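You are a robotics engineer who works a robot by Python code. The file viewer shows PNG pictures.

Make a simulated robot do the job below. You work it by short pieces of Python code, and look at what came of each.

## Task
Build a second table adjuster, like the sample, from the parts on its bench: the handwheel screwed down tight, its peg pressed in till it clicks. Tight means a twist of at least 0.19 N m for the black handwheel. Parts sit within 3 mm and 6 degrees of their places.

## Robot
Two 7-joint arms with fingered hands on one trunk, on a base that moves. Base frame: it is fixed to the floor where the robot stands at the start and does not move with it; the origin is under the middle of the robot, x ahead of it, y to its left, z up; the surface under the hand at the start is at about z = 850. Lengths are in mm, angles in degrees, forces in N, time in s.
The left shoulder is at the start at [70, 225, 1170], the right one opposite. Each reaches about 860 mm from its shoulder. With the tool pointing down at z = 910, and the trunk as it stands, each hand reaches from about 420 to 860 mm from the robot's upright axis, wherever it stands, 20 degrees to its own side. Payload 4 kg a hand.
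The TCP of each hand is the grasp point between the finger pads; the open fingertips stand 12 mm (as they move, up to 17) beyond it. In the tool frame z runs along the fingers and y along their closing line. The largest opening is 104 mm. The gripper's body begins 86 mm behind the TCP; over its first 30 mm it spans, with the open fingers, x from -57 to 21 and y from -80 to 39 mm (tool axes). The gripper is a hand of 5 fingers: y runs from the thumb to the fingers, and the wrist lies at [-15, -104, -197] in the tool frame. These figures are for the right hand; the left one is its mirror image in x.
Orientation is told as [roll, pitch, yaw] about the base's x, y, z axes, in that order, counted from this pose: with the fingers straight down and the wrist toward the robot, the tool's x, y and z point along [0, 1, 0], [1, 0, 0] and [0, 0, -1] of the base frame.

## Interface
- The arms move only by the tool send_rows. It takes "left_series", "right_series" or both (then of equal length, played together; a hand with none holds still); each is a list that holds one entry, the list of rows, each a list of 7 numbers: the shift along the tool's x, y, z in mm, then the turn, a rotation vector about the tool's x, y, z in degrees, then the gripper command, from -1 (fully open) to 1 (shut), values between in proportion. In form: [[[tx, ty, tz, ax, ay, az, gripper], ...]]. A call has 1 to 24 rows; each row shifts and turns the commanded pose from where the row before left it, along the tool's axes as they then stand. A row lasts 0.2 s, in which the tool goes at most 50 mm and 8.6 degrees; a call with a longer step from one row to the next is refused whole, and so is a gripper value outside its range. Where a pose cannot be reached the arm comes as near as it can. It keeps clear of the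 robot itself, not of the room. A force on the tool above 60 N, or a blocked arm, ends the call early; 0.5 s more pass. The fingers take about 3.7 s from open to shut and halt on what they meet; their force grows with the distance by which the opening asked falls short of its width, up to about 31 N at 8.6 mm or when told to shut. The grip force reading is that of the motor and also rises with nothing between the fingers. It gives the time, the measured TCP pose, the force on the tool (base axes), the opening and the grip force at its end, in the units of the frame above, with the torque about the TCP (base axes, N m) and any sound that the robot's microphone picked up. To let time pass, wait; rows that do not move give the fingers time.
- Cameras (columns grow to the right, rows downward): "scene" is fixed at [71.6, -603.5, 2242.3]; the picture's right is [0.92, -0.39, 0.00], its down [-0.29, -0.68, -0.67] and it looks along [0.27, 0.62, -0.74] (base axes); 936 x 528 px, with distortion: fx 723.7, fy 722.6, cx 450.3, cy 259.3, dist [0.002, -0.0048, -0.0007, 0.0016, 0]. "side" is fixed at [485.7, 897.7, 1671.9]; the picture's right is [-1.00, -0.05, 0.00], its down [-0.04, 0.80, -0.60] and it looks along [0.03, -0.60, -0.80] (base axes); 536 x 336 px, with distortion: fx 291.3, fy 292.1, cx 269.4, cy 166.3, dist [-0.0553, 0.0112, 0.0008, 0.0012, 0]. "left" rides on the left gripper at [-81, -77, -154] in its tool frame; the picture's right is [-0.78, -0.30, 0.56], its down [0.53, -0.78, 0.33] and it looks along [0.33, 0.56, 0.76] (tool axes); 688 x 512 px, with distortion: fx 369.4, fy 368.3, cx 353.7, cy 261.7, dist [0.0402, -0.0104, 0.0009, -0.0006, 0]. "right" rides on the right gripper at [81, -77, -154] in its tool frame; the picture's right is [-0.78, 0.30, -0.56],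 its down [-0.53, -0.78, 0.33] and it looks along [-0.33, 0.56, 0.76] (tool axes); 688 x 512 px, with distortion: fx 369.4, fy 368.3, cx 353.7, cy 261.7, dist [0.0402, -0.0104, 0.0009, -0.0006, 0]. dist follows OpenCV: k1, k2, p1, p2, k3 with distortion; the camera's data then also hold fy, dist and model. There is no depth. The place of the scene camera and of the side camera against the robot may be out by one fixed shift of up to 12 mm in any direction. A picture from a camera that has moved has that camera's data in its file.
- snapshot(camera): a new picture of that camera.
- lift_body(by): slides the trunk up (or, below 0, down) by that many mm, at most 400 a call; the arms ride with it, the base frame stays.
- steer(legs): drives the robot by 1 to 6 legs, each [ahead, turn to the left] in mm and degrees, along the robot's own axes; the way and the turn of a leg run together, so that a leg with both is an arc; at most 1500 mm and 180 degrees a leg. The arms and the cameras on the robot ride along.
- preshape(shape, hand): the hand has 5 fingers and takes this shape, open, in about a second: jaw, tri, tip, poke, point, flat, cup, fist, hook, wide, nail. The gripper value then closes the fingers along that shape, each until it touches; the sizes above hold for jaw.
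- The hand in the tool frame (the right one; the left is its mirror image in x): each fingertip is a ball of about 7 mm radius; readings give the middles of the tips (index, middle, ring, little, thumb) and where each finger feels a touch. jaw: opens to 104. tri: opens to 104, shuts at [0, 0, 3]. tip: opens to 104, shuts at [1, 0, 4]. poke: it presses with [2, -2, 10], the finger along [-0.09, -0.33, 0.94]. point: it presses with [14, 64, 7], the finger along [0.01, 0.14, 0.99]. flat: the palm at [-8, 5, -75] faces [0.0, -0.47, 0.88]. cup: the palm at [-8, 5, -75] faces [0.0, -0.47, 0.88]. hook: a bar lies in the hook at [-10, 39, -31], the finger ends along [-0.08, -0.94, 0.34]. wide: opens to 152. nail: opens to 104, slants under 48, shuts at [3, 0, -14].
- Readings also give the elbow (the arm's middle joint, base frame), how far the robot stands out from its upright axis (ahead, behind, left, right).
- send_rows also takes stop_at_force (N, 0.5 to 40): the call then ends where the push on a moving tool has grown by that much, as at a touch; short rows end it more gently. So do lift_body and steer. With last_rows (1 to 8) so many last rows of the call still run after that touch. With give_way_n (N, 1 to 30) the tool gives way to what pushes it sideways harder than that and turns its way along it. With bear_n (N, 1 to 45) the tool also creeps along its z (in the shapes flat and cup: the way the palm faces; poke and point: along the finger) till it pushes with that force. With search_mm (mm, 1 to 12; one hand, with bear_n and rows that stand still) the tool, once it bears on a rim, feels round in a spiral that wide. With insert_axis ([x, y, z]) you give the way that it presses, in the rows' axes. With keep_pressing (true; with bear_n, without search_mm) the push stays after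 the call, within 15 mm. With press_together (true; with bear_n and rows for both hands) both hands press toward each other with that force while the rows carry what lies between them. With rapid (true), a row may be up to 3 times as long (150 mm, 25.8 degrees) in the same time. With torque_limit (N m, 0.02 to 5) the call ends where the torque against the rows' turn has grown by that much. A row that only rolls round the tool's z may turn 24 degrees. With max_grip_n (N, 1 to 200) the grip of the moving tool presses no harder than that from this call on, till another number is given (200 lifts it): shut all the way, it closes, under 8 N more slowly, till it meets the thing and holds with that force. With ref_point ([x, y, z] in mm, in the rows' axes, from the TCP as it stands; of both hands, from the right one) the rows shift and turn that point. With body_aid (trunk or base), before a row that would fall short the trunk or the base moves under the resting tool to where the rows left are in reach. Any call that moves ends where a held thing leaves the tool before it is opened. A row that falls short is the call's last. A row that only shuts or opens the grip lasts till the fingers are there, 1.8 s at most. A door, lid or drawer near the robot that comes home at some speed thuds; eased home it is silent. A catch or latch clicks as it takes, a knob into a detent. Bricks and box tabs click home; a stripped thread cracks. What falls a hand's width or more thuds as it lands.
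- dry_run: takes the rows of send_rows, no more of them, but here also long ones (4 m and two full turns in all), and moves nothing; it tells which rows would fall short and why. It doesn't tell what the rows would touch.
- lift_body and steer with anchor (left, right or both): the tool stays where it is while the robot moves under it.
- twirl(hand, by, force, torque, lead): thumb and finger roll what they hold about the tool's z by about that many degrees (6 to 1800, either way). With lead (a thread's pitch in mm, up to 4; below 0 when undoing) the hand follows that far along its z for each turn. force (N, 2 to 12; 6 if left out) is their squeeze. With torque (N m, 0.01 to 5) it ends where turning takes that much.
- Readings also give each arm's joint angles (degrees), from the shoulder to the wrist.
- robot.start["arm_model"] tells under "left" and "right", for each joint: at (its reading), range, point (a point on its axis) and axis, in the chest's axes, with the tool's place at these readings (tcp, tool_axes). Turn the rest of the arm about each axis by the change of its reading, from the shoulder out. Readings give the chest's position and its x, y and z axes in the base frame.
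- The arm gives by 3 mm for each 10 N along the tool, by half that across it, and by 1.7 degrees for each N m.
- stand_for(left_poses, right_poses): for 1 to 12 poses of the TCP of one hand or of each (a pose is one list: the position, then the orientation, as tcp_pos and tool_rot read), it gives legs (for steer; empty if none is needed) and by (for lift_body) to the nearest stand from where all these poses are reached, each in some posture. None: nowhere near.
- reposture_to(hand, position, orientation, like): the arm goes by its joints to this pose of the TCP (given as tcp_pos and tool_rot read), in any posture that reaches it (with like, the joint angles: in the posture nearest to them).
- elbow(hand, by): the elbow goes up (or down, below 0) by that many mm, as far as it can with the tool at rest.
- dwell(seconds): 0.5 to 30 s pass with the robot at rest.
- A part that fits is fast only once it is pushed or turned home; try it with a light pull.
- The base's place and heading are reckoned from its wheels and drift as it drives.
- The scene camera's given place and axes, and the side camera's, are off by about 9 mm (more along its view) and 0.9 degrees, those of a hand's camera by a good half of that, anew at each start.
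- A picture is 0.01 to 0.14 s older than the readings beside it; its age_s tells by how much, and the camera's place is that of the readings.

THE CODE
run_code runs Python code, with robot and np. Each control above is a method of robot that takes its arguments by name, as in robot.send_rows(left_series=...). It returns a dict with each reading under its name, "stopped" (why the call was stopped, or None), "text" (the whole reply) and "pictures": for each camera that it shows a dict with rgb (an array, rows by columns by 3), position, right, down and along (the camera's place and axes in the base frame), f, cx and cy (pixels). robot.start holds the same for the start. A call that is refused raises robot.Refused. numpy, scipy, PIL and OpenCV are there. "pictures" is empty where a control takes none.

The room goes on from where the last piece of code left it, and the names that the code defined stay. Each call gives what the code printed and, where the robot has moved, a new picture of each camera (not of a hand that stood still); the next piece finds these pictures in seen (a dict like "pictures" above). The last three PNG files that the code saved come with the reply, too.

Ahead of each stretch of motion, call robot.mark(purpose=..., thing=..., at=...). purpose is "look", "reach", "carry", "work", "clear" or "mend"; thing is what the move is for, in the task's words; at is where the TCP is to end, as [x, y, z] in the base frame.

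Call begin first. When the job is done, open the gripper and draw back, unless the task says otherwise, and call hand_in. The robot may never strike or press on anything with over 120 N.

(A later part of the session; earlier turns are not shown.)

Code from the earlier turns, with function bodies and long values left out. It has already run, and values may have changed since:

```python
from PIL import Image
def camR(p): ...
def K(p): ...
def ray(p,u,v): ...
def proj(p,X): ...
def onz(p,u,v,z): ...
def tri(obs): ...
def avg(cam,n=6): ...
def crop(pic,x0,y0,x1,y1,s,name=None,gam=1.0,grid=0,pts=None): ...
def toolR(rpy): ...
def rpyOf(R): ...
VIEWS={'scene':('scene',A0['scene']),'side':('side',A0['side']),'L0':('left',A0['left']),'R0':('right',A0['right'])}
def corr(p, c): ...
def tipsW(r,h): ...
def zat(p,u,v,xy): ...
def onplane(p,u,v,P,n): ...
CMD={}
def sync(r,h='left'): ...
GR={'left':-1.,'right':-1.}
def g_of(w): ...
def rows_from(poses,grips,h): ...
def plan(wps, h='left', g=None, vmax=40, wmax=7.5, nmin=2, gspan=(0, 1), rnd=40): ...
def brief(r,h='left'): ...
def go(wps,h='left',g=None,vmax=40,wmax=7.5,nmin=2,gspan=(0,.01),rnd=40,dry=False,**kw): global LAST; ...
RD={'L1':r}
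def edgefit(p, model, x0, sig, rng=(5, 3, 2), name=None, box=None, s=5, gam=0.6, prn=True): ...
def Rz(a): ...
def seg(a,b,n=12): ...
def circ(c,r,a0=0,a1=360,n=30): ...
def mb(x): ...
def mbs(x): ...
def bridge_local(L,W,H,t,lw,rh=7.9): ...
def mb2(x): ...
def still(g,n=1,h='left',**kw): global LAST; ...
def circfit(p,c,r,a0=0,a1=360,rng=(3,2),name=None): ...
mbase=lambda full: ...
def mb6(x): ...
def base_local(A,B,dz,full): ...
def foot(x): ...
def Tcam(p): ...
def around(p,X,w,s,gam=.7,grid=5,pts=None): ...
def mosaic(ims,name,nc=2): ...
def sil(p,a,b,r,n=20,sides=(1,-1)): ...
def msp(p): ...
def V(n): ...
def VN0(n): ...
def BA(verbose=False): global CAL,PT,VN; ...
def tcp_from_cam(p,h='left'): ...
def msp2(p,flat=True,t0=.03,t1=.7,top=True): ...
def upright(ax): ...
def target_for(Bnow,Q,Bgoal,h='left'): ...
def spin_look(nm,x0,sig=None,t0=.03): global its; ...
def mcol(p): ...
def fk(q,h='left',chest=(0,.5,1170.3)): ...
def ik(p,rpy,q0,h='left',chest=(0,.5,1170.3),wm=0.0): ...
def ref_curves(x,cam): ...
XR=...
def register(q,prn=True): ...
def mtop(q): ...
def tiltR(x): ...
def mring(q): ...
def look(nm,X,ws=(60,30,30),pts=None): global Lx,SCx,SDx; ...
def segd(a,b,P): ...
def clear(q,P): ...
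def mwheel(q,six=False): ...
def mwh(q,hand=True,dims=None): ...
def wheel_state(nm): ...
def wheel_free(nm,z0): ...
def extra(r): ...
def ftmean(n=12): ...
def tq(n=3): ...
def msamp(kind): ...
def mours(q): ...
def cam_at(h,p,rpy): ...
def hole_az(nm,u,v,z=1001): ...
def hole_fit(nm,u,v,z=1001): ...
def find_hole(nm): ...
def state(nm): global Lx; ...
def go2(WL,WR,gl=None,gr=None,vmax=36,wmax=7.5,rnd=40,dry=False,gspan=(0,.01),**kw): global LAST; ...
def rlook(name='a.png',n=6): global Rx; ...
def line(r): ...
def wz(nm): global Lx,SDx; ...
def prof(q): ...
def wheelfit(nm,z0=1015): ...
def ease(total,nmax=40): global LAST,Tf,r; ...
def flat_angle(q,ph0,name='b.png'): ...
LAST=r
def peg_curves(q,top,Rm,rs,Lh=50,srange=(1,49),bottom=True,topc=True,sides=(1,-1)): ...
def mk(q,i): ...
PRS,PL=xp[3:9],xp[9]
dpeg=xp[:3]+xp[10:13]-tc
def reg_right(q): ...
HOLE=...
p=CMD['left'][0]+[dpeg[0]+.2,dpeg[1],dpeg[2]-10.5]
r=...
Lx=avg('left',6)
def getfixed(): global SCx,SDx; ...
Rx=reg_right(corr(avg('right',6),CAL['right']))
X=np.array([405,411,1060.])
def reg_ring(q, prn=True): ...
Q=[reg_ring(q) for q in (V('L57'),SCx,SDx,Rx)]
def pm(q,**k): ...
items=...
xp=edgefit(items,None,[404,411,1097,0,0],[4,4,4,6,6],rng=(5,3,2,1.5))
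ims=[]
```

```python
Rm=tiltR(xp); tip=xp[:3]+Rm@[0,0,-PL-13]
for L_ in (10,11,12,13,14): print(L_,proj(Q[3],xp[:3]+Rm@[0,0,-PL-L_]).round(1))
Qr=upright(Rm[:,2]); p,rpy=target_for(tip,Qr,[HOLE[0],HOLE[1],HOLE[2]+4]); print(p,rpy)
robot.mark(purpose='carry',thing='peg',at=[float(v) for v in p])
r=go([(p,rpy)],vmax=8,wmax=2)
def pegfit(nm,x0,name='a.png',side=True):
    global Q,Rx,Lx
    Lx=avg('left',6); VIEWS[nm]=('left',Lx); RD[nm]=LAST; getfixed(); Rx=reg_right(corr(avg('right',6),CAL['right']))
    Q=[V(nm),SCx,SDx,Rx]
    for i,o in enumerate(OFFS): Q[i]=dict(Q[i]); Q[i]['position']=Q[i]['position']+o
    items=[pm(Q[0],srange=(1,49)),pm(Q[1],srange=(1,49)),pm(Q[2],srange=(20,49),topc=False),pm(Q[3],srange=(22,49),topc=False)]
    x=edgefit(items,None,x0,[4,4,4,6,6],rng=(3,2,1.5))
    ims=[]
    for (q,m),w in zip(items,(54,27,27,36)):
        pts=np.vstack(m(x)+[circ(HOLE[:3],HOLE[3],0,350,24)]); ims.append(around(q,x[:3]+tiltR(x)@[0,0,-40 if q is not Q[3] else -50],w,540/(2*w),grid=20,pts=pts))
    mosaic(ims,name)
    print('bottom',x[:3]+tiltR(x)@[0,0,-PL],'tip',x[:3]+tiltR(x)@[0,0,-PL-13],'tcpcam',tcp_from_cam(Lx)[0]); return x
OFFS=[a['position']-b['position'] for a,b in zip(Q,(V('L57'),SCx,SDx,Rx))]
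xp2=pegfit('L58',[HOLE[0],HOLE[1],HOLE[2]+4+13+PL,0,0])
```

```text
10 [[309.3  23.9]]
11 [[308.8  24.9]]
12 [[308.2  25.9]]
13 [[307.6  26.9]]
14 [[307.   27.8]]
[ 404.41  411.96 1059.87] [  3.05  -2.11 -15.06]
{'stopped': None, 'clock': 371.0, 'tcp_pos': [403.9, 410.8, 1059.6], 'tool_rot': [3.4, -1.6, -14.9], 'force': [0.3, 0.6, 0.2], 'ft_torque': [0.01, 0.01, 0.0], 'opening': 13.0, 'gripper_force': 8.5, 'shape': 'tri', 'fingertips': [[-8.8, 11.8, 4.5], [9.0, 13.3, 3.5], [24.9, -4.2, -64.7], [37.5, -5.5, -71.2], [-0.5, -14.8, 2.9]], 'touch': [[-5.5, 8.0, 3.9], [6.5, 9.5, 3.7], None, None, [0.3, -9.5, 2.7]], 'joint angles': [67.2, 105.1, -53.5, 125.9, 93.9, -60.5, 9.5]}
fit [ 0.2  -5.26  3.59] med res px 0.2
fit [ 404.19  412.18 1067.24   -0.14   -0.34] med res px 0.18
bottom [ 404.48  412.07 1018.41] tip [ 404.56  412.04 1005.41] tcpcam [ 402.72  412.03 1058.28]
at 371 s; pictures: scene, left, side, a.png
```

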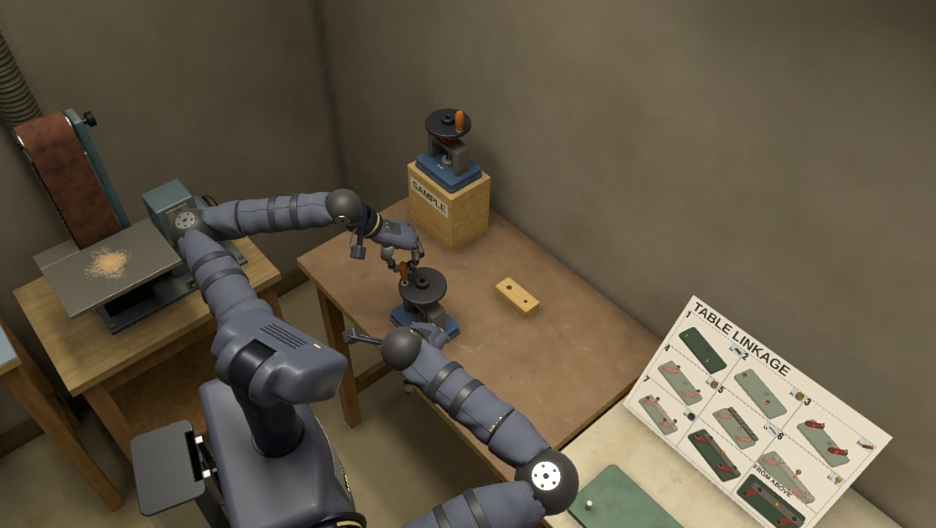

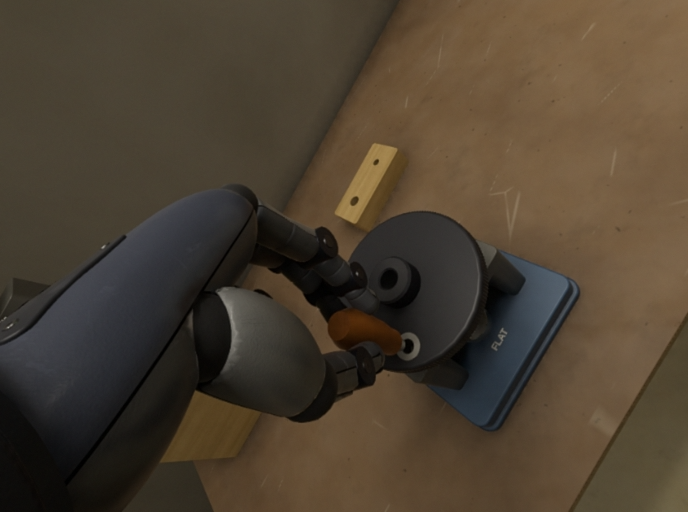

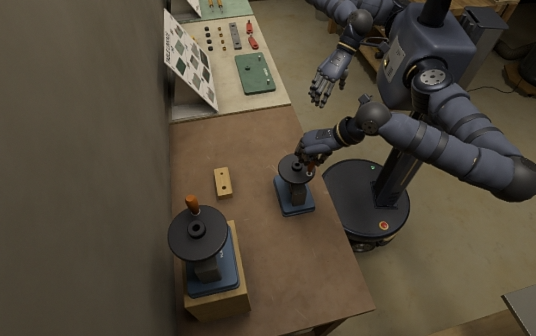

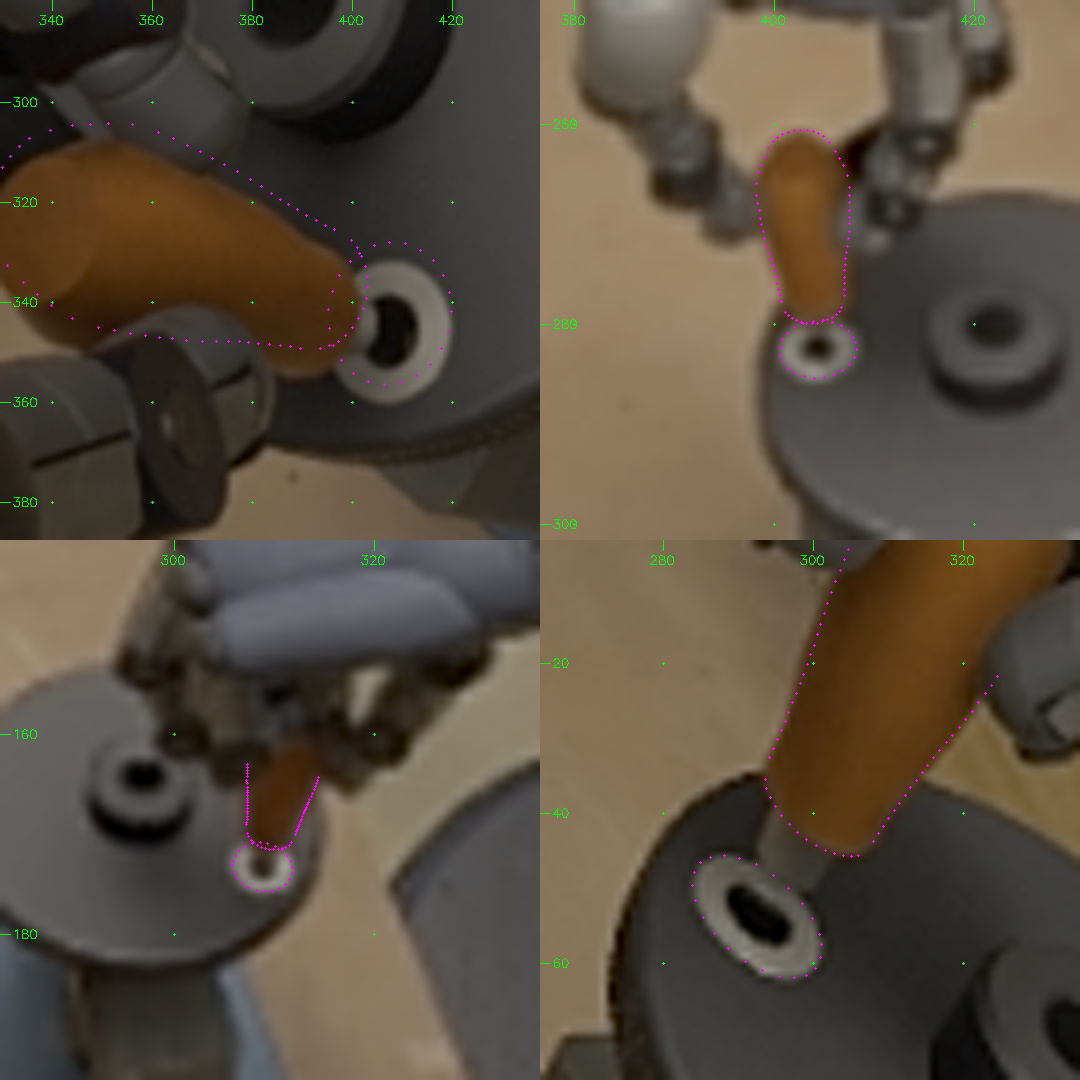

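```python
q=V('L58'); d=HOLE[:3]-q['position']; d/=np.linalg.norm(d); a=np.cross(d,[0,0,1]); a/=np.linalg.norm(a); b=np.cross(d,a)
azc=np.degrees(np.arctan2(-d[1],-d[0]))
m=lambda x:[circ(HOLE[:3]+a*x[0]+b*x[1],HOLE[3]+x[2],azc-115,azc+115,30)]
x=edgefit(q,m,[0,0,-.07],[3,3,.1],rng=(4,3,1.5,1.2))
q=dict(q); q['position']=q['position']-(a*x[0]+b*x[1]); Q[0]=q
items=[pm(Q[0],srange=(1,49)),pm(Q[1],srange=(1,49)),pm(Q[2],srange=(20,49),topc=False),pm(Q[3],srange=(22,49),topc=False)]
xp2=edgefit(items,None,xp2,[4,4,4,6,6],rng=(3,2,1.5),name='a.png')
print('bottom',xp2[:3]+tiltR(xp2)@[0,0,-PL],'tip',xp2[:3]+tiltR(xp2)@[0,0,-PL-13])
```

```text
fit [-1.29 -0.43 -0.09] med res px 0.09
fit [ 404.1   412.02 1067.18    0.51   -0.81] med res px 0.25
bottom [ 404.8   412.45 1018.36] tip [ 404.98  412.56 1005.37]
at 371 s; pictures: a.png
```

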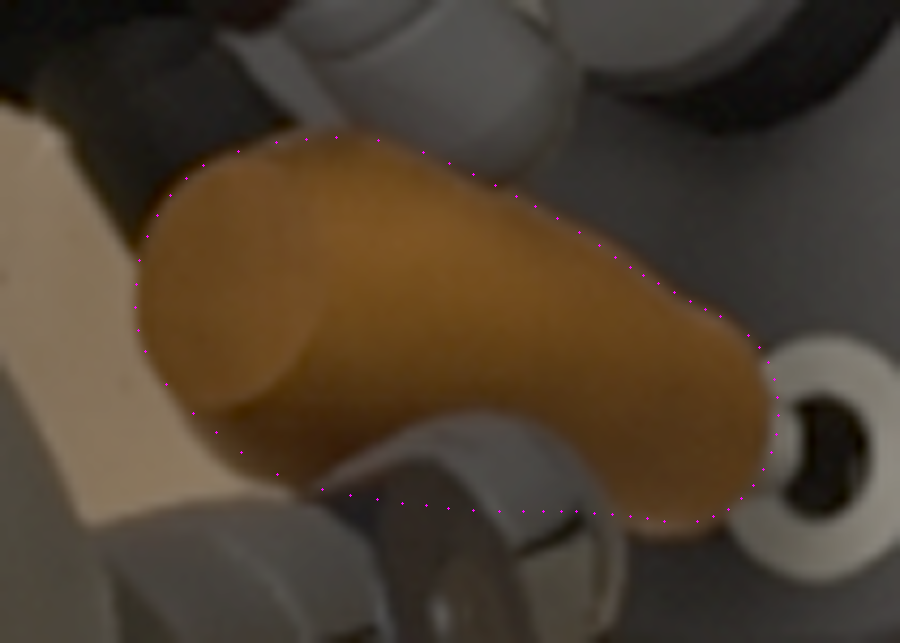

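```python
p,R=CMD['left']; rpy=rpyOf(R); pt=p+[.3,.2,-19]
robot.mark(purpose='carry',thing='peg',at=[float(v) for v in pt])
r=go([(p+[.3,.2,-3],rpy),(pt,rpy)],vmax=1.6,rnd=1,stop_at_force=5); extra(r)
xp3=pegfit('L59',xp2+[0,0,r['left_tcp_pos'][2]-1059.6,0,0])
```

```text
{'stopped': "stopped in row 11 (left hand): the force on the tool changed by as much as was asked; the commanded pose now lies on the row's line, as far along as the tool got", 'clock': 373.7, 'tcp_pos': [403.1, 411.3, 1047.9], 'tool_rot': [3.4, -1.6, -15.0], 'force': [0.4, 0.3, -0.7], 'ft_torque': [-0.04, -0.02, 0.0], 'opening': 12.9, 'gripper_force': 12.3, 'shape': 'tri', 'fingertips': [[-8.8, 11.7, 3.9], [8.6, 13.0, 3.8], [24.9, -4.2, -64.7], [37.5, -5.5, -71.2], [-0.5, -14.8, 2.9]], 'touch': [[-5.3, 7.9, 3.7], [6.6, 8.6, 3.4], None, None, [0.4, -9.9, 2.9]], 'joint angles': [66.2, 105.6, -55.1, 126.6, 92.7, -58.2, 9.8]}
['clock: 373.7', "left joints allow a turn about the tool's z of: [110.0, -70.0]", 'chest position: [-0.4, 0.1, 1169.0]', "stopped in row 11 (left hand): the force on the tool changed by as much as was asked; the commanded pose now lies on the row's line, as far along as the tool got"]
fit [ 0.17 -5.25  3.68] med res px 0.2
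fit [ 403.2   412.23 1055.52   -0.74   -0.63] med res px 0.32
bottom [ 403.74  411.6  1006.7 ] tip [403.88 411.44 993.7 ] tcpcam [ 403.54  410.32 1046.55]
at 374 s; pictures: scene, left, side, a.png
```

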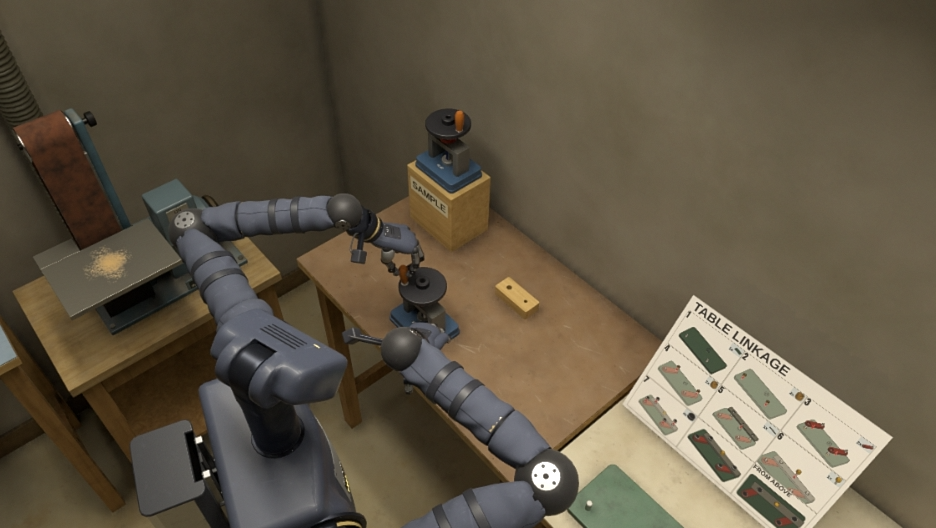

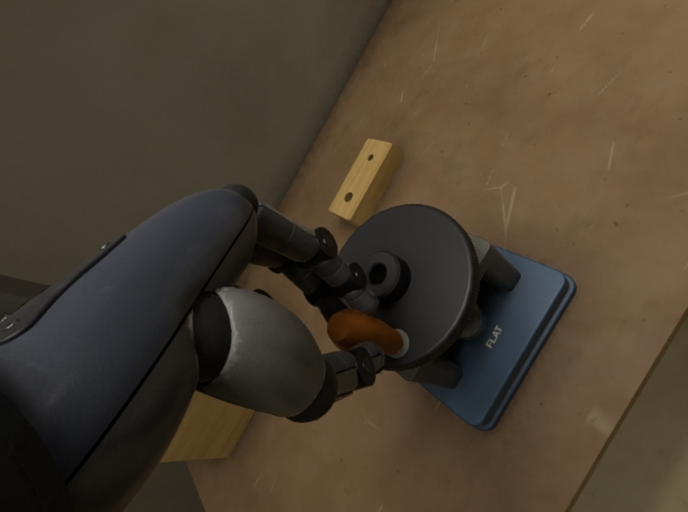

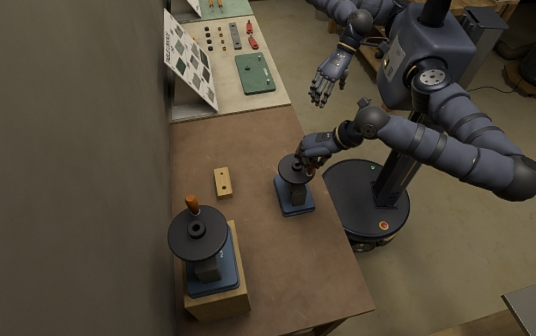

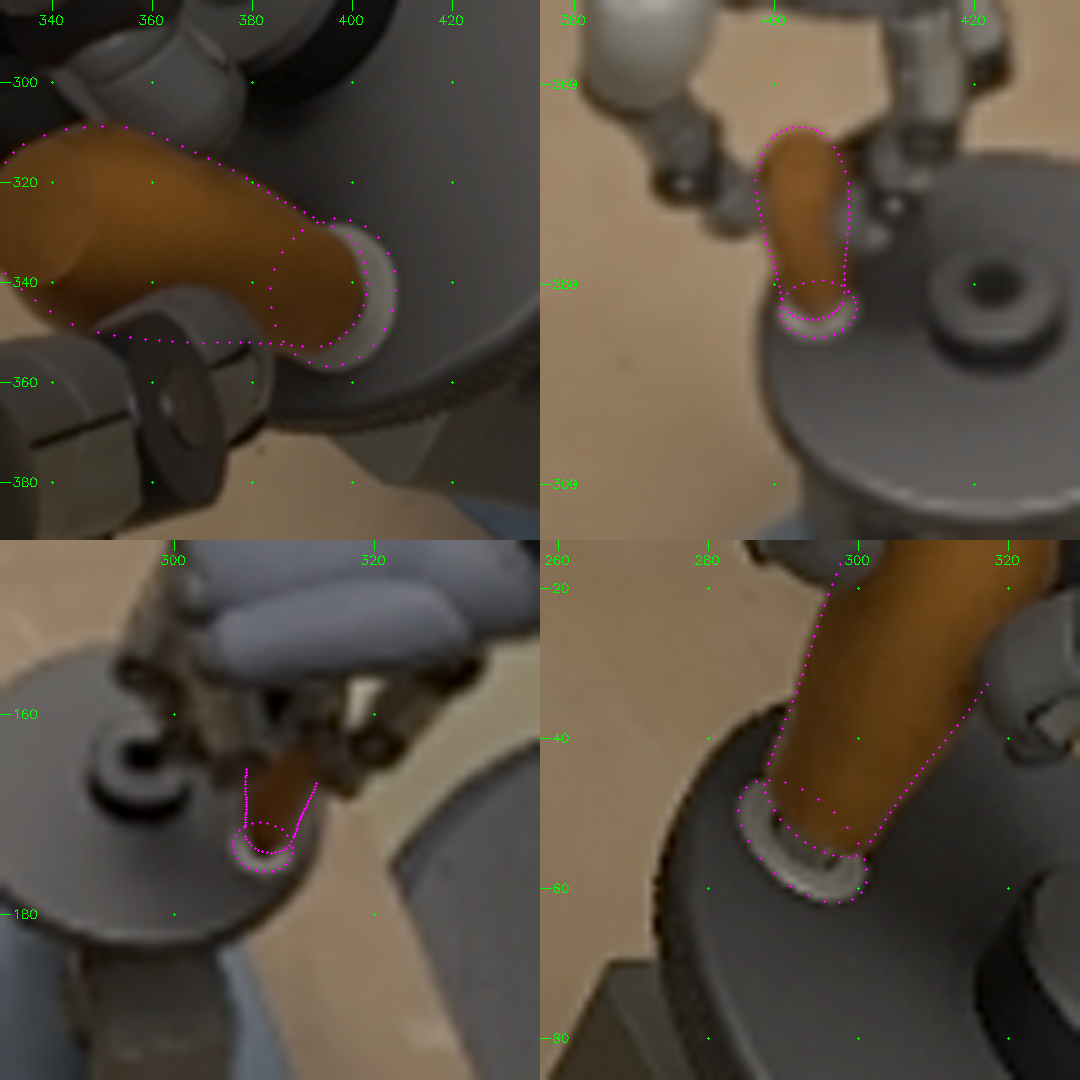

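```python
p,R=CMD['left']; rpy=np.array([3.05,-2.11,-15.06]); CMD['left']=(p,toolR(rpy)); pt=p+[.7,.1,-12]
robot.mark(purpose='work',thing='peg',at=[404.,411.5,1041.5])
r=still(1,2,max_grip_n=26)
r=go([(p+[.7,.1,-2],rpy),(pt,rpy)],vmax=1.0,rnd=1,stop_at_force=28); extra(r)
xp4=pegfit('L60',xp3+[.7,0,-4,0,0])
```

```text
{'stopped': None, 'clock': 374.3, 'tcp_pos': [403.3, 411.4, 1047.9], 'tool_rot': [3.4, -1.6, -15.0], 'force': [-0.3, 0.3, -0.6], 'mean force': [-0.59, -0.07, -0.88], 'ft_torque': [0.03, 0.02, 0.0], 'opening': 12.5, 'gripper_force': 18.4, 'shape': 'tri', 'fingertips': [[-8.8, 11.7, 3.9], [8.6, 13.0, 3.8], [24.9, -4.2, -64.7], [37.5, -5.5, -71.2], [-0.5, -14.8, 2.9]], 'touch': [[-6.1, 8.3, 3.9], [6.8, 9.1, 4.0], None, None, [0.2, -10.5, 2.0]], 'joint angles': [66.2, 105.7, -55.1, 126.6, 92.7, -58.1, 9.8]}
{'stopped': None, 'clock': 377.5, 'tcp_pos': [404.1, 412.2, 1044.5], 'tool_rot': [3.7, -2.0, -14.7], 'force': [-1.2, -0.9, 12.7], 'ft_torque': [0.02, 0.07, 0.0], 'opening': 11.0, 'gripper_force': 25.6, 'shape': 'tri', 'fingertips': [[-10.9, 9.8, 3.7], [6.6, 12.9, 4.7], [24.9, -4.2, -64.7], [37.5, -5.5, -71.2], [-1.5, -14.4, 1.9]], 'touch': [[-6.6, 7.0, 4.7], [4.8, 9.9, 4.1], None, None, [-1.4, -10.3, 1.9]], 'joint angles': [65.7, 105.8, -55.9, 126.5, 91.9, -56.6, 9.7]}
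['clock: 377.5', "left joints allow a turn about the tool's z of: [110.0, -70.0]", 'chest position: [-1.8, -1.1, 1166.7]']
fit [-1.88 -3.52  3.59] med res px 0.2
fit [ 408.44  415.69 1046.51   -2.4     3.75] med res px 0.2
bottom [405.24 413.65 997.84] tip [404.39 413.11 984.87] tcpcam [ 404.31  412.09 1043.97]
at 378 s; pictures: scene, left, side, a.png
```

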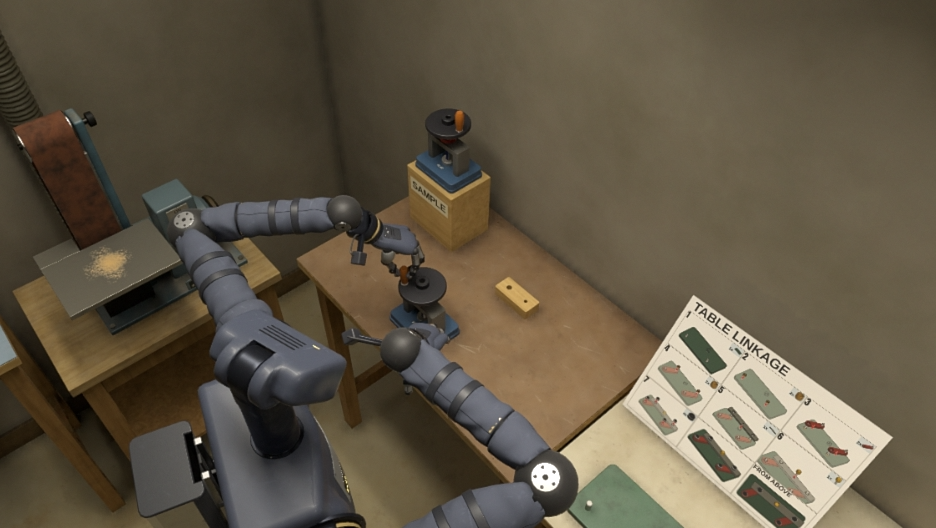

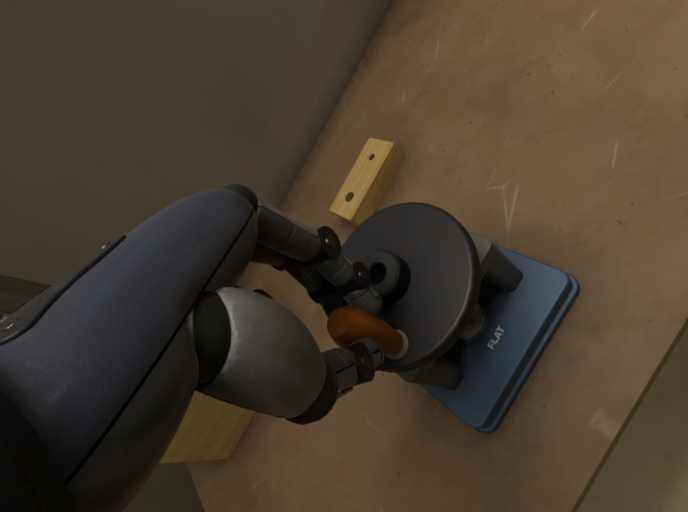

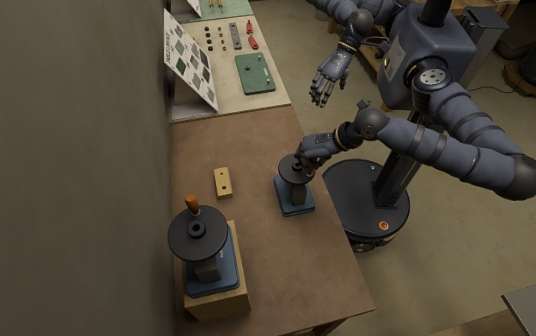

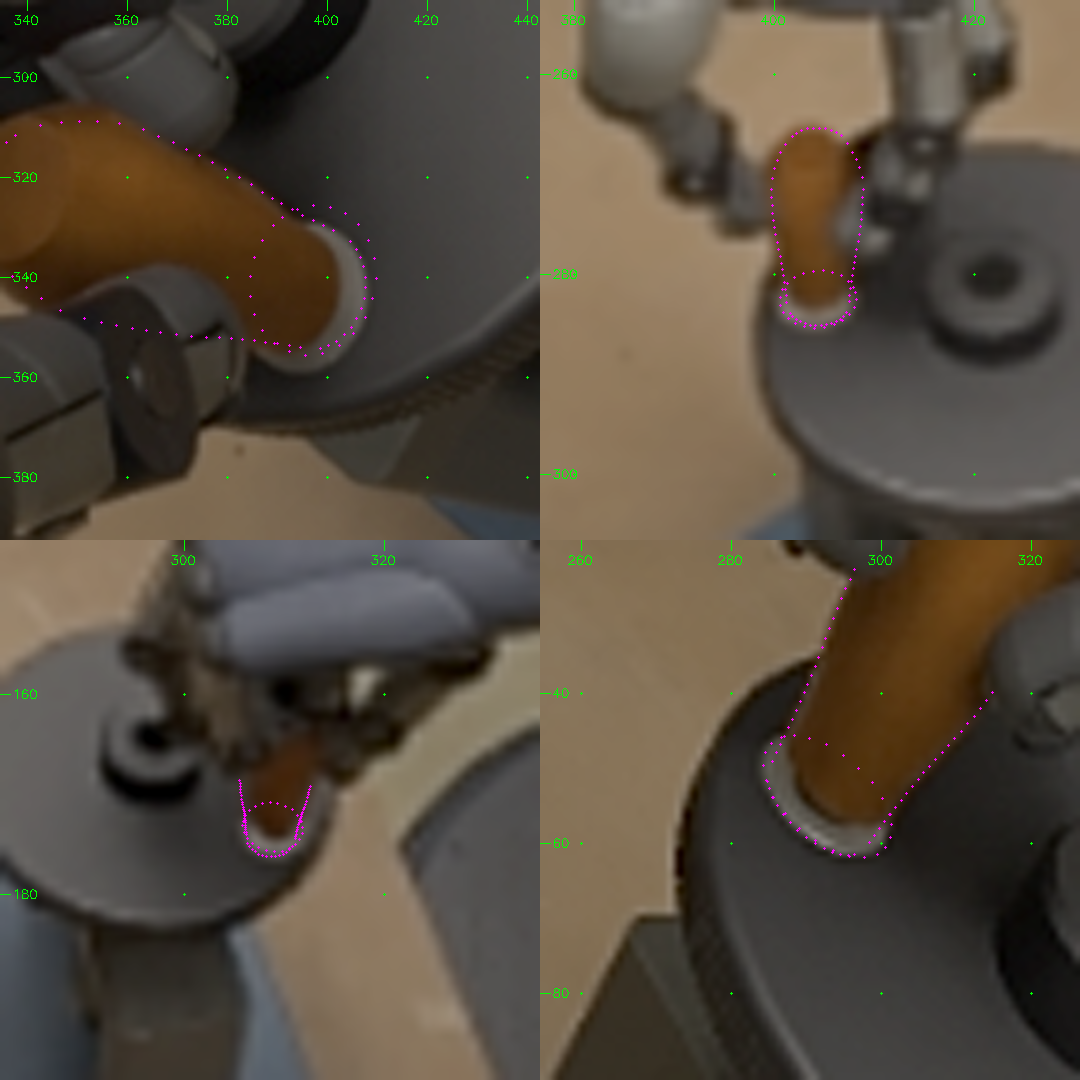

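```python
p,R=CMD['left']; rpy=rpyOf(R)
robot.mark(purpose='work',thing='peg',at=[404.,411.5,1041.])
r=go([(p+[0,0,-8],rpy)],vmax=1.0,rnd=1,stop_at_force=18); extra(r)
def pegview(nm,name='a.png'):
    global Q,Rx,Lx
    Lx=avg('left',6); VIEWS[nm]=('left',Lx); RD[nm]=LAST; getfixed(); Rx=reg_right(corr(avg('right',6),CAL['right']))
    Q=[V(nm),SCx,SDx,Rx]
    for i,o in enumerate(OFFS): Q[i]=dict(Q[i]); Q[i]['position']=Q[i]['position']+o
    x=np.array([HOLE[0],HOLE[1],HOLE[2]+PL,0,0]); ims=[]
    for q,w in zip(Q,(54,27,27,36)):
        pts=np.vstack(pm(q)[1](x)+[circ(HOLE[:3],HOLE[3],0,350,24)]); ims.append(around(q,x[:3]+[0,0,-30],w,540/(2*w),grid=20,pts=pts))
    mosaic(ims,name)
pegview('L61')
```

```text
{'stopped': None, 'clock': 380.0, 'tcp_pos': [404.0, 412.3, 1039.2], 'tool_rot': [3.6, -2.2, -14.6], 'force': [-1.6, 1.6, 18.7], 'ft_torque': [0.0, 0.06, 0.04], 'opening': 11.2, 'gripper_force': 26.3, 'shape': 'tri', 'fingertips': [[-10.1, 9.5, 2.5], [6.6, 12.9, 4.7], [24.9, -4.2, -64.7], [37.5, -5.5, -71.2], [-1.5, -14.4, 1.9]], 'touch': [[-7.1, 7.0, 3.4], [5.1, 10.5, 3.7], None, None, [-1.6, -10.2, 2.9]], 'joint angles': [65.3, 106.2, -56.7, 127.0, 91.1, -55.3, 10.0]}
['clock: 380.0', "left joints allow a turn about the tool's z of: [190.0, -80.0]", 'chest position: [-2.3, -1.3, 1166.7]', 'heard: snap']
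fit [-1.02 -4.83  1.44] med res px 0.2
at 380 s; pictures: scene, left, side, a.png
```

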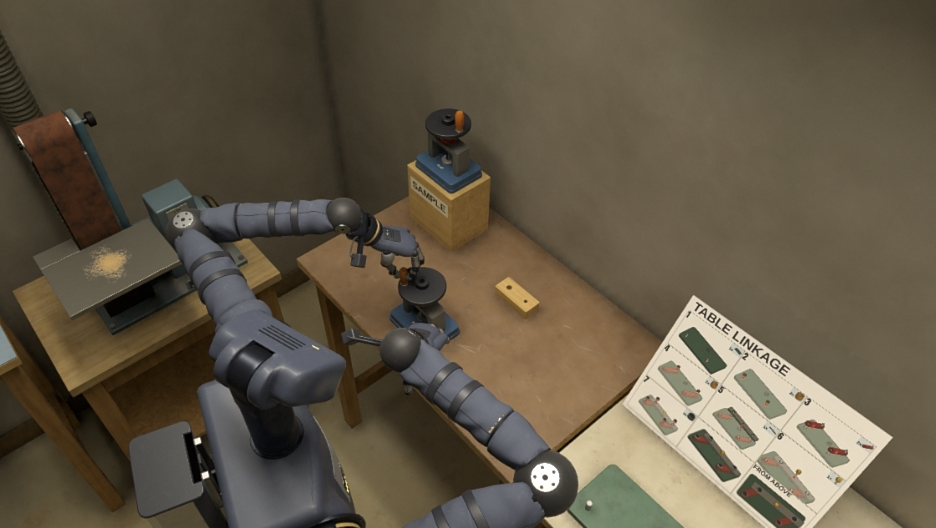

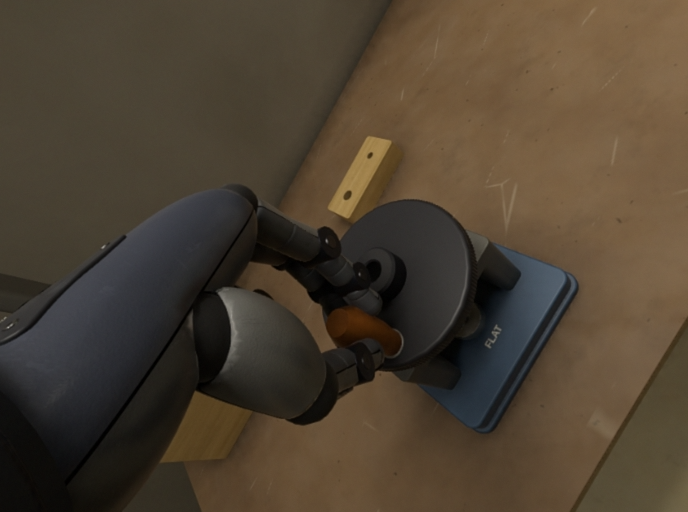

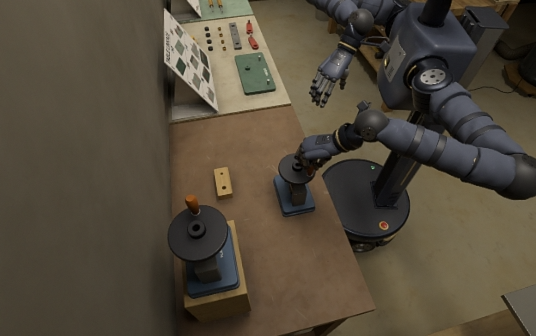

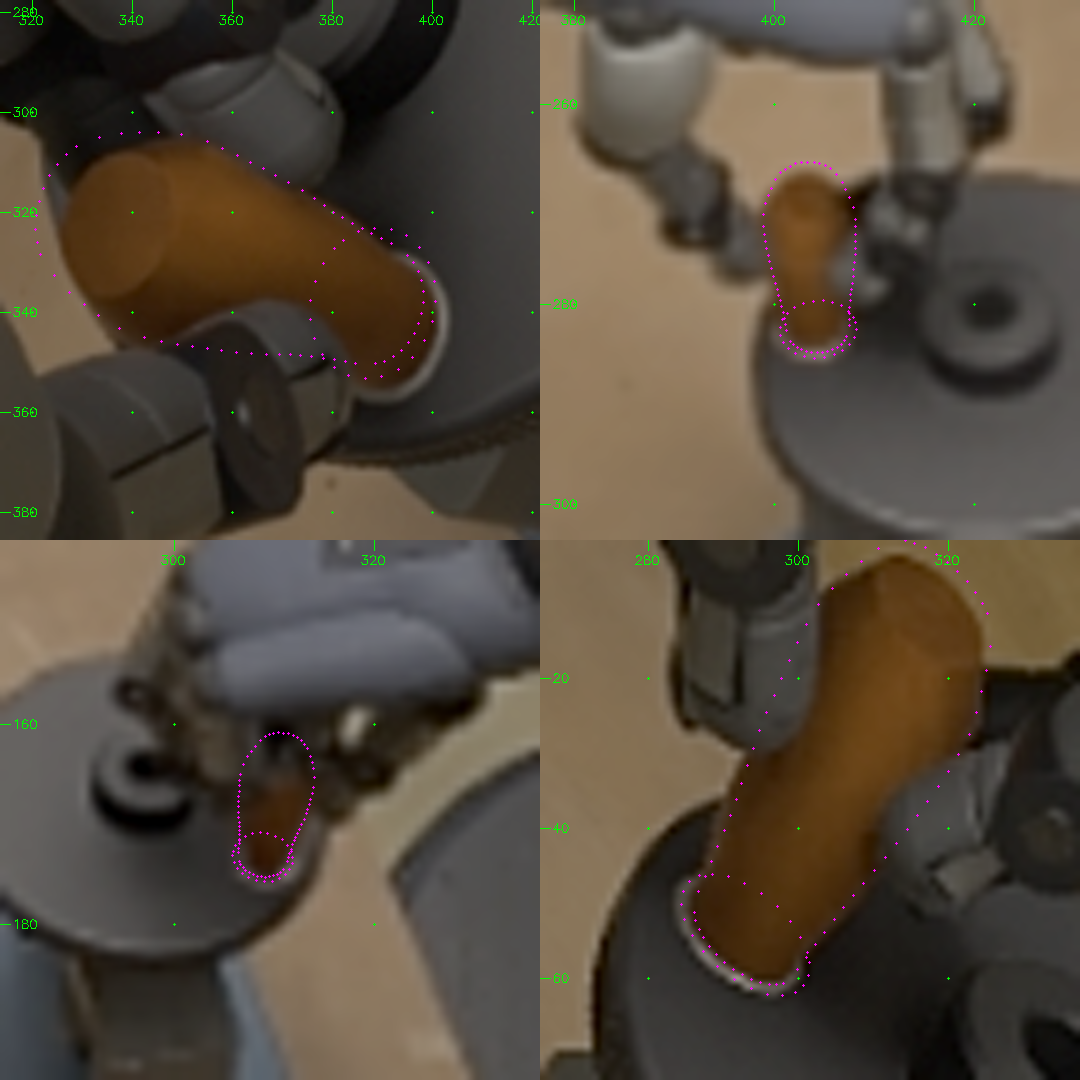

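```python
p,R=CMD['left']; rpy=rpyOf(R); print(p)
robot.mark(purpose='work',thing='peg',at=[404.,411.5,1042.])
pt=np.array([p[0],p[1],1042.0])
r=go([(pt,rpy)],vmax=2.5,rnd=1); extra(r)
r=robot.dwell(seconds=.5); brief(r)
pegview('L62')
```

```text
[ 403.8  411.4 1027.9]
{'stopped': None, 'clock': 381.9, 'tcp_pos': [404.6, 411.8, 1041.5], 'tool_rot': [3.4, -1.5, -15.0], 'force': [1.4, 0.4, -3.8], 'ft_torque': [0.04, -0.05, 0.01], 'opening': 10.7, 'gripper_force': 26.2, 'shape': 'tri', 'fingertips': [[-10.4, 10.0, 4.5], [6.6, 12.9, 4.7], [24.9, -4.2, -64.7], [37.5, -5.5, -71.2], [-1.5, -14.4, 1.9]], 'touch': [[-7.0, 7.2, 4.0], [4.5, 10.0, 4.1], None, None, [-0.7, -10.0, 2.0]], 'joint angles': [65.4, 105.6, -55.6, 126.6, 92.0, -57.0, 9.9]}
['clock: 381.9', "left joints allow a turn about the tool's z of: [110.0, -70.0]", 'chest position: [0.6, 0.4, 1168.4]']
{'stopped': None, 'clock': 382.4, 'tcp_pos': [405.4, 412.1, 1040.6], 'tool_rot': [3.3, -1.6, -14.8], 'force': [1.1, 0.2, -3.1], 'mean force': [0.37, 0.0, -3.13], 'ft_torque': [-0.02, -0.04, 0.02], 'opening': 10.7, 'gripper_force': 26.4, 'shape': 'tri', 'fingertips': [[-10.4, 10.0, 4.5], [6.6, 12.9, 4.7], [24.9, -4.2, -64.7], [37.5, -5.5, -71.2], [-1.5, -14.4, 1.9]], 'touch': [[-7.7, 6.5, 3.3], [4.5, 10.1, 4.0], None, None, [-1.8, -10.3, 1.3]], 'joint angles': [65.4, 105.8, -55.8, 126.6, 92.1, -56.7, 9.7]}
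fit [-1.91 -4.23  1.11] med res px 0.2
at 382 s; pictures: scene, side, a.png
```

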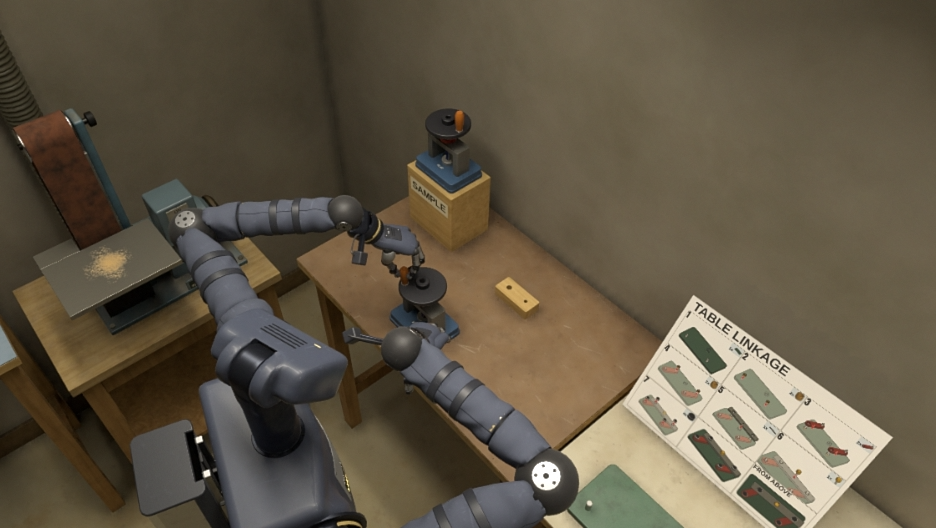

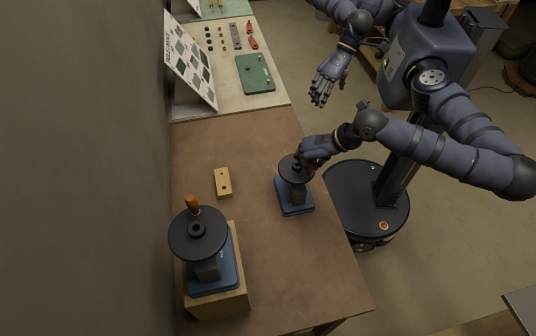

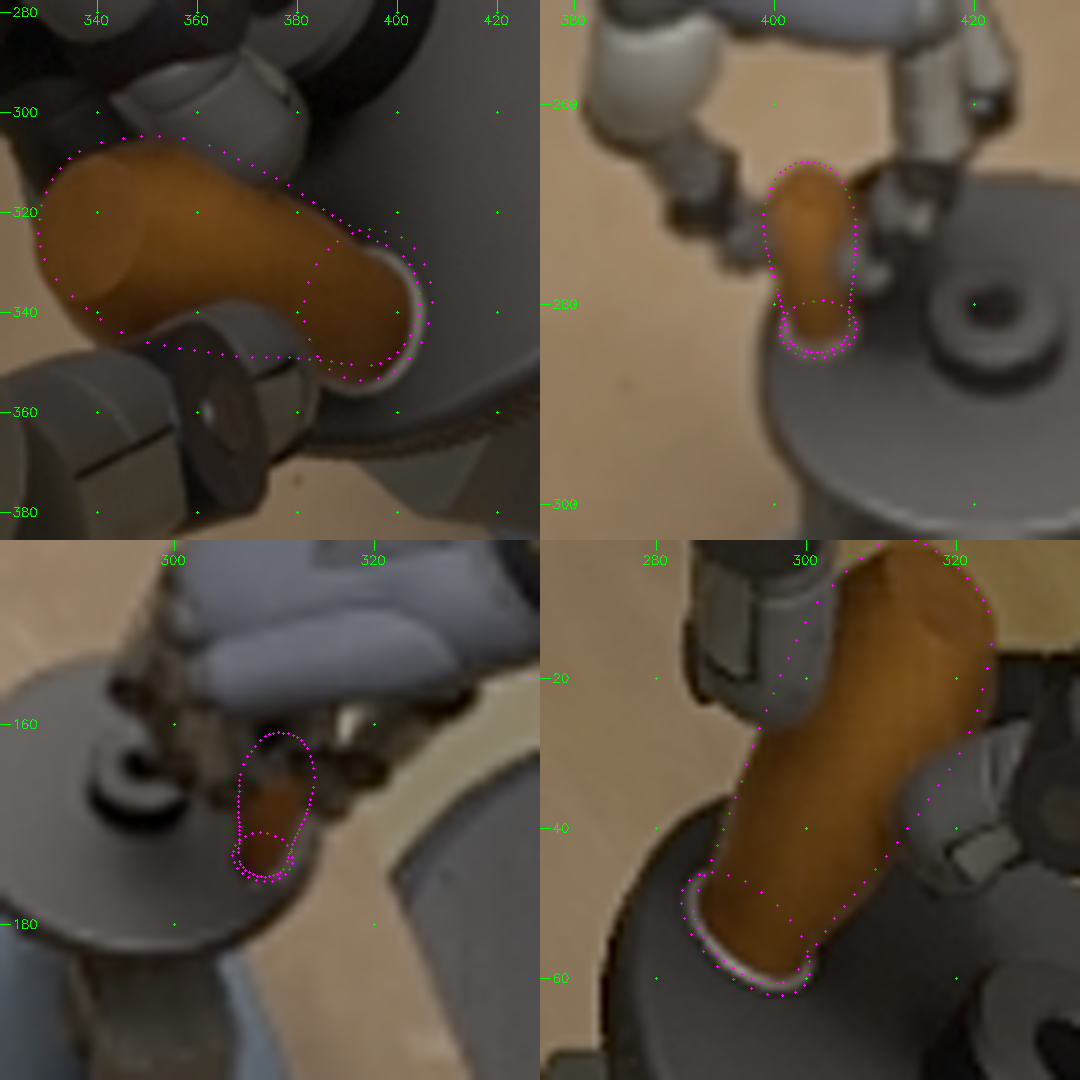

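```python
crop(Rx,220,80,370,200,6,'a.png',.6,10); print(XR)
```

```text
[441.06 392.86  16.66 874.07  51.49  71.4  947.31  57.79  20.65]
at 382 s; pictures: a.png
```

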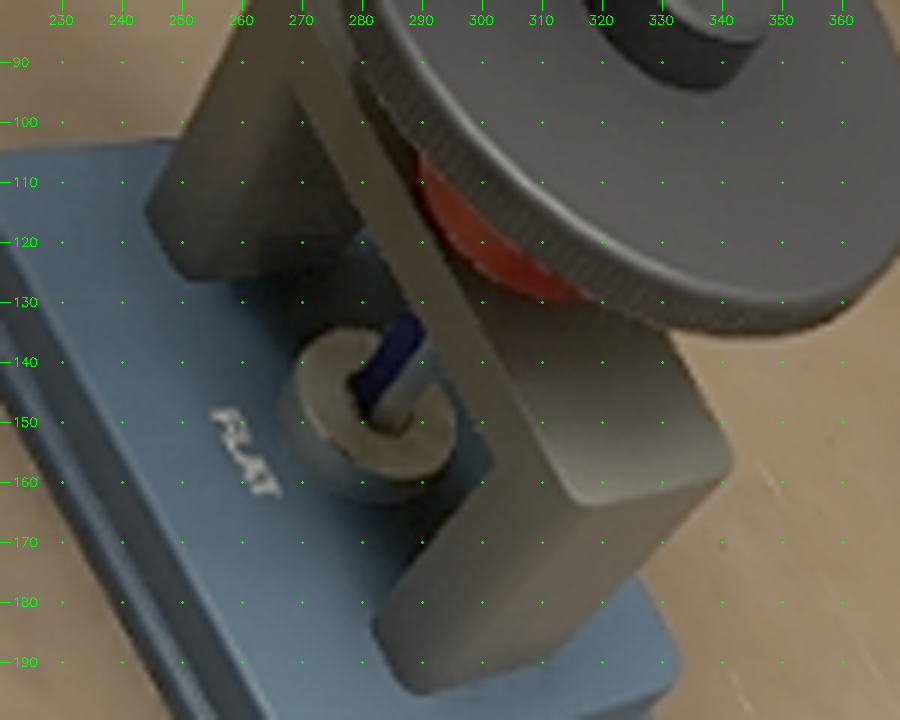

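```python
p,R=CMD['left']; rpy=rpyOf(R); end=np.array([350.,450.,1140.])
robot.mark(purpose='clear',thing='peg',at=[float(v) for v in end])
wps=[(p+[0,0,45],rpy),(end,[0,0,-15])]
d=go(wps,g=-1,dry=True)
```

```text
6 every row is in reach
left fingertips at the last pose, as now bent (base frame): [[358.0, 437.0, 1137.0], [366.0, 453.0, 1137.0], [354.0, 475.0, 1207.0], [355.0, 487.0, 1213.0], [338.0, 452.0, 1140.0]]
at 382 s; pictures: scene, side
```

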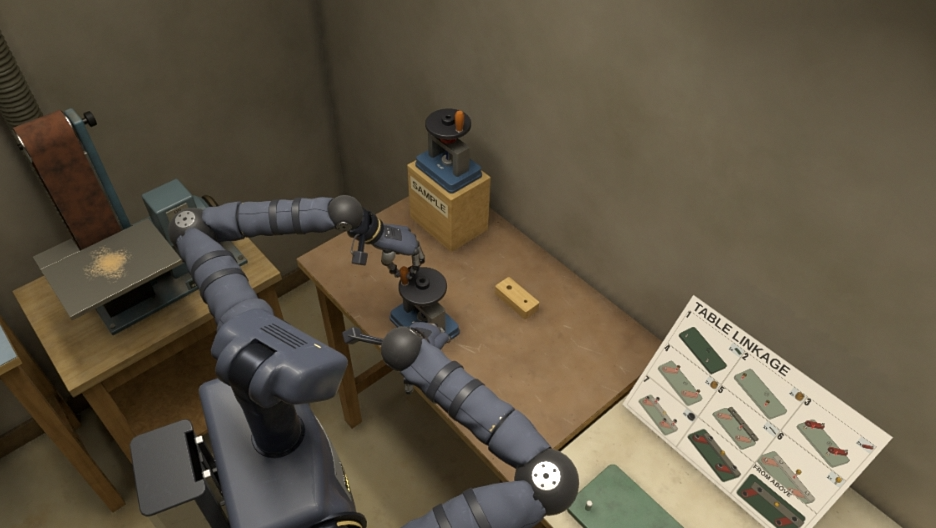

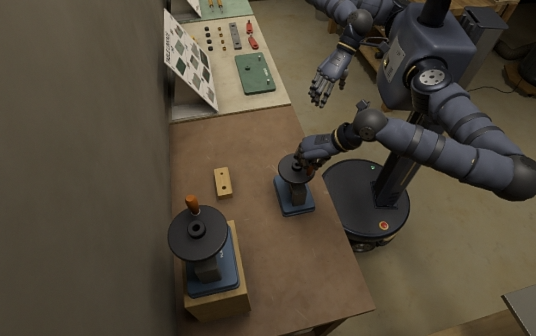

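```python
robot.mark(purpose='clear',thing='peg',at=[float(v) for v in end])
g=g_of(44)
r=robot.send_rows(left_series=[[[0,0,1.8,0,0,0,1],[0,0,0,0,0,0,g]]]); brief(r); extra(r)
CMD['left']=(p+R@[0,0,1.8],R); GR['left']=g
assert r['left_opening']>32
r=go(wps,g=-1,vmax=16,rnd=20); extra(r)
pegview('L63')
mosaic([around(SCx,[441,392,960],50,5.4,grid=0),crop(SCx,398,98,498,198,5.4,None,.7),around(Rx,[441,392,960],135,2,grid=0),around(V('L63'),[441,392,960],135,2,grid=0)],'b.png')
```

```text
{'stopped': None, 'clock': 384.3, 'tcp_pos': [405.3, 411.7, 1040.3], 'tool_rot': [3.4, -1.5, -14.9], 'force': [0.0, 0.1, -0.2], 'ft_torque': [-0.03, -0.03, 0.01], 'opening': 43.0, 'gripper_force': 0.0, 'shape': 'tri', 'fingertips': [[-8.8, 28.6, 4.1], [7.8, 29.3, 3.7], [25.3, -5.9, -56.4], [37.7, -7.8, -62.7], [0.3, -30.6, 3.6]], 'joint angles': [65.3, 105.7, -55.8, 126.6, 91.9, -56.7, 9.8]}
['clock: 384.3', "left joints allow a turn about the tool's z of: [110.0, -70.0]", 'chest position: [0.3, 0.2, 1168.5]']
{'stopped': None, 'clock': 387.0, 'tcp_pos': [351.9, 449.5, 1142.0], 'tool_rot': [0.2, 0.2, -14.9], 'force': [0.2, -0.4, 0.4], 'ft_torque': [-0.01, 0.0, 0.02], 'opening': 98.9, 'gripper_force': 0.0, 'shape': 'tri', 'fingertips': [[-9.3, 58.0, 3.4], [8.2, 58.4, 4.6], [25.4, -6.9, -54.7], [37.1, -8.1, -62.3], [-0.1, -59.2, 2.5]], 'joint angles': [72.2, 110.8, -43.6, 117.7, 111.1, -75.9, -1.2]}
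['clock: 387.0', "left joints allow a turn about the tool's z of: [80.0, -180.0]", 'chest position: [0.3, 0.2, 1168.5]']
fit [-1.85 -4.39  1.27] med res px 0.2
at 387 s; pictures: scene, left, side, a.png, b.png
```

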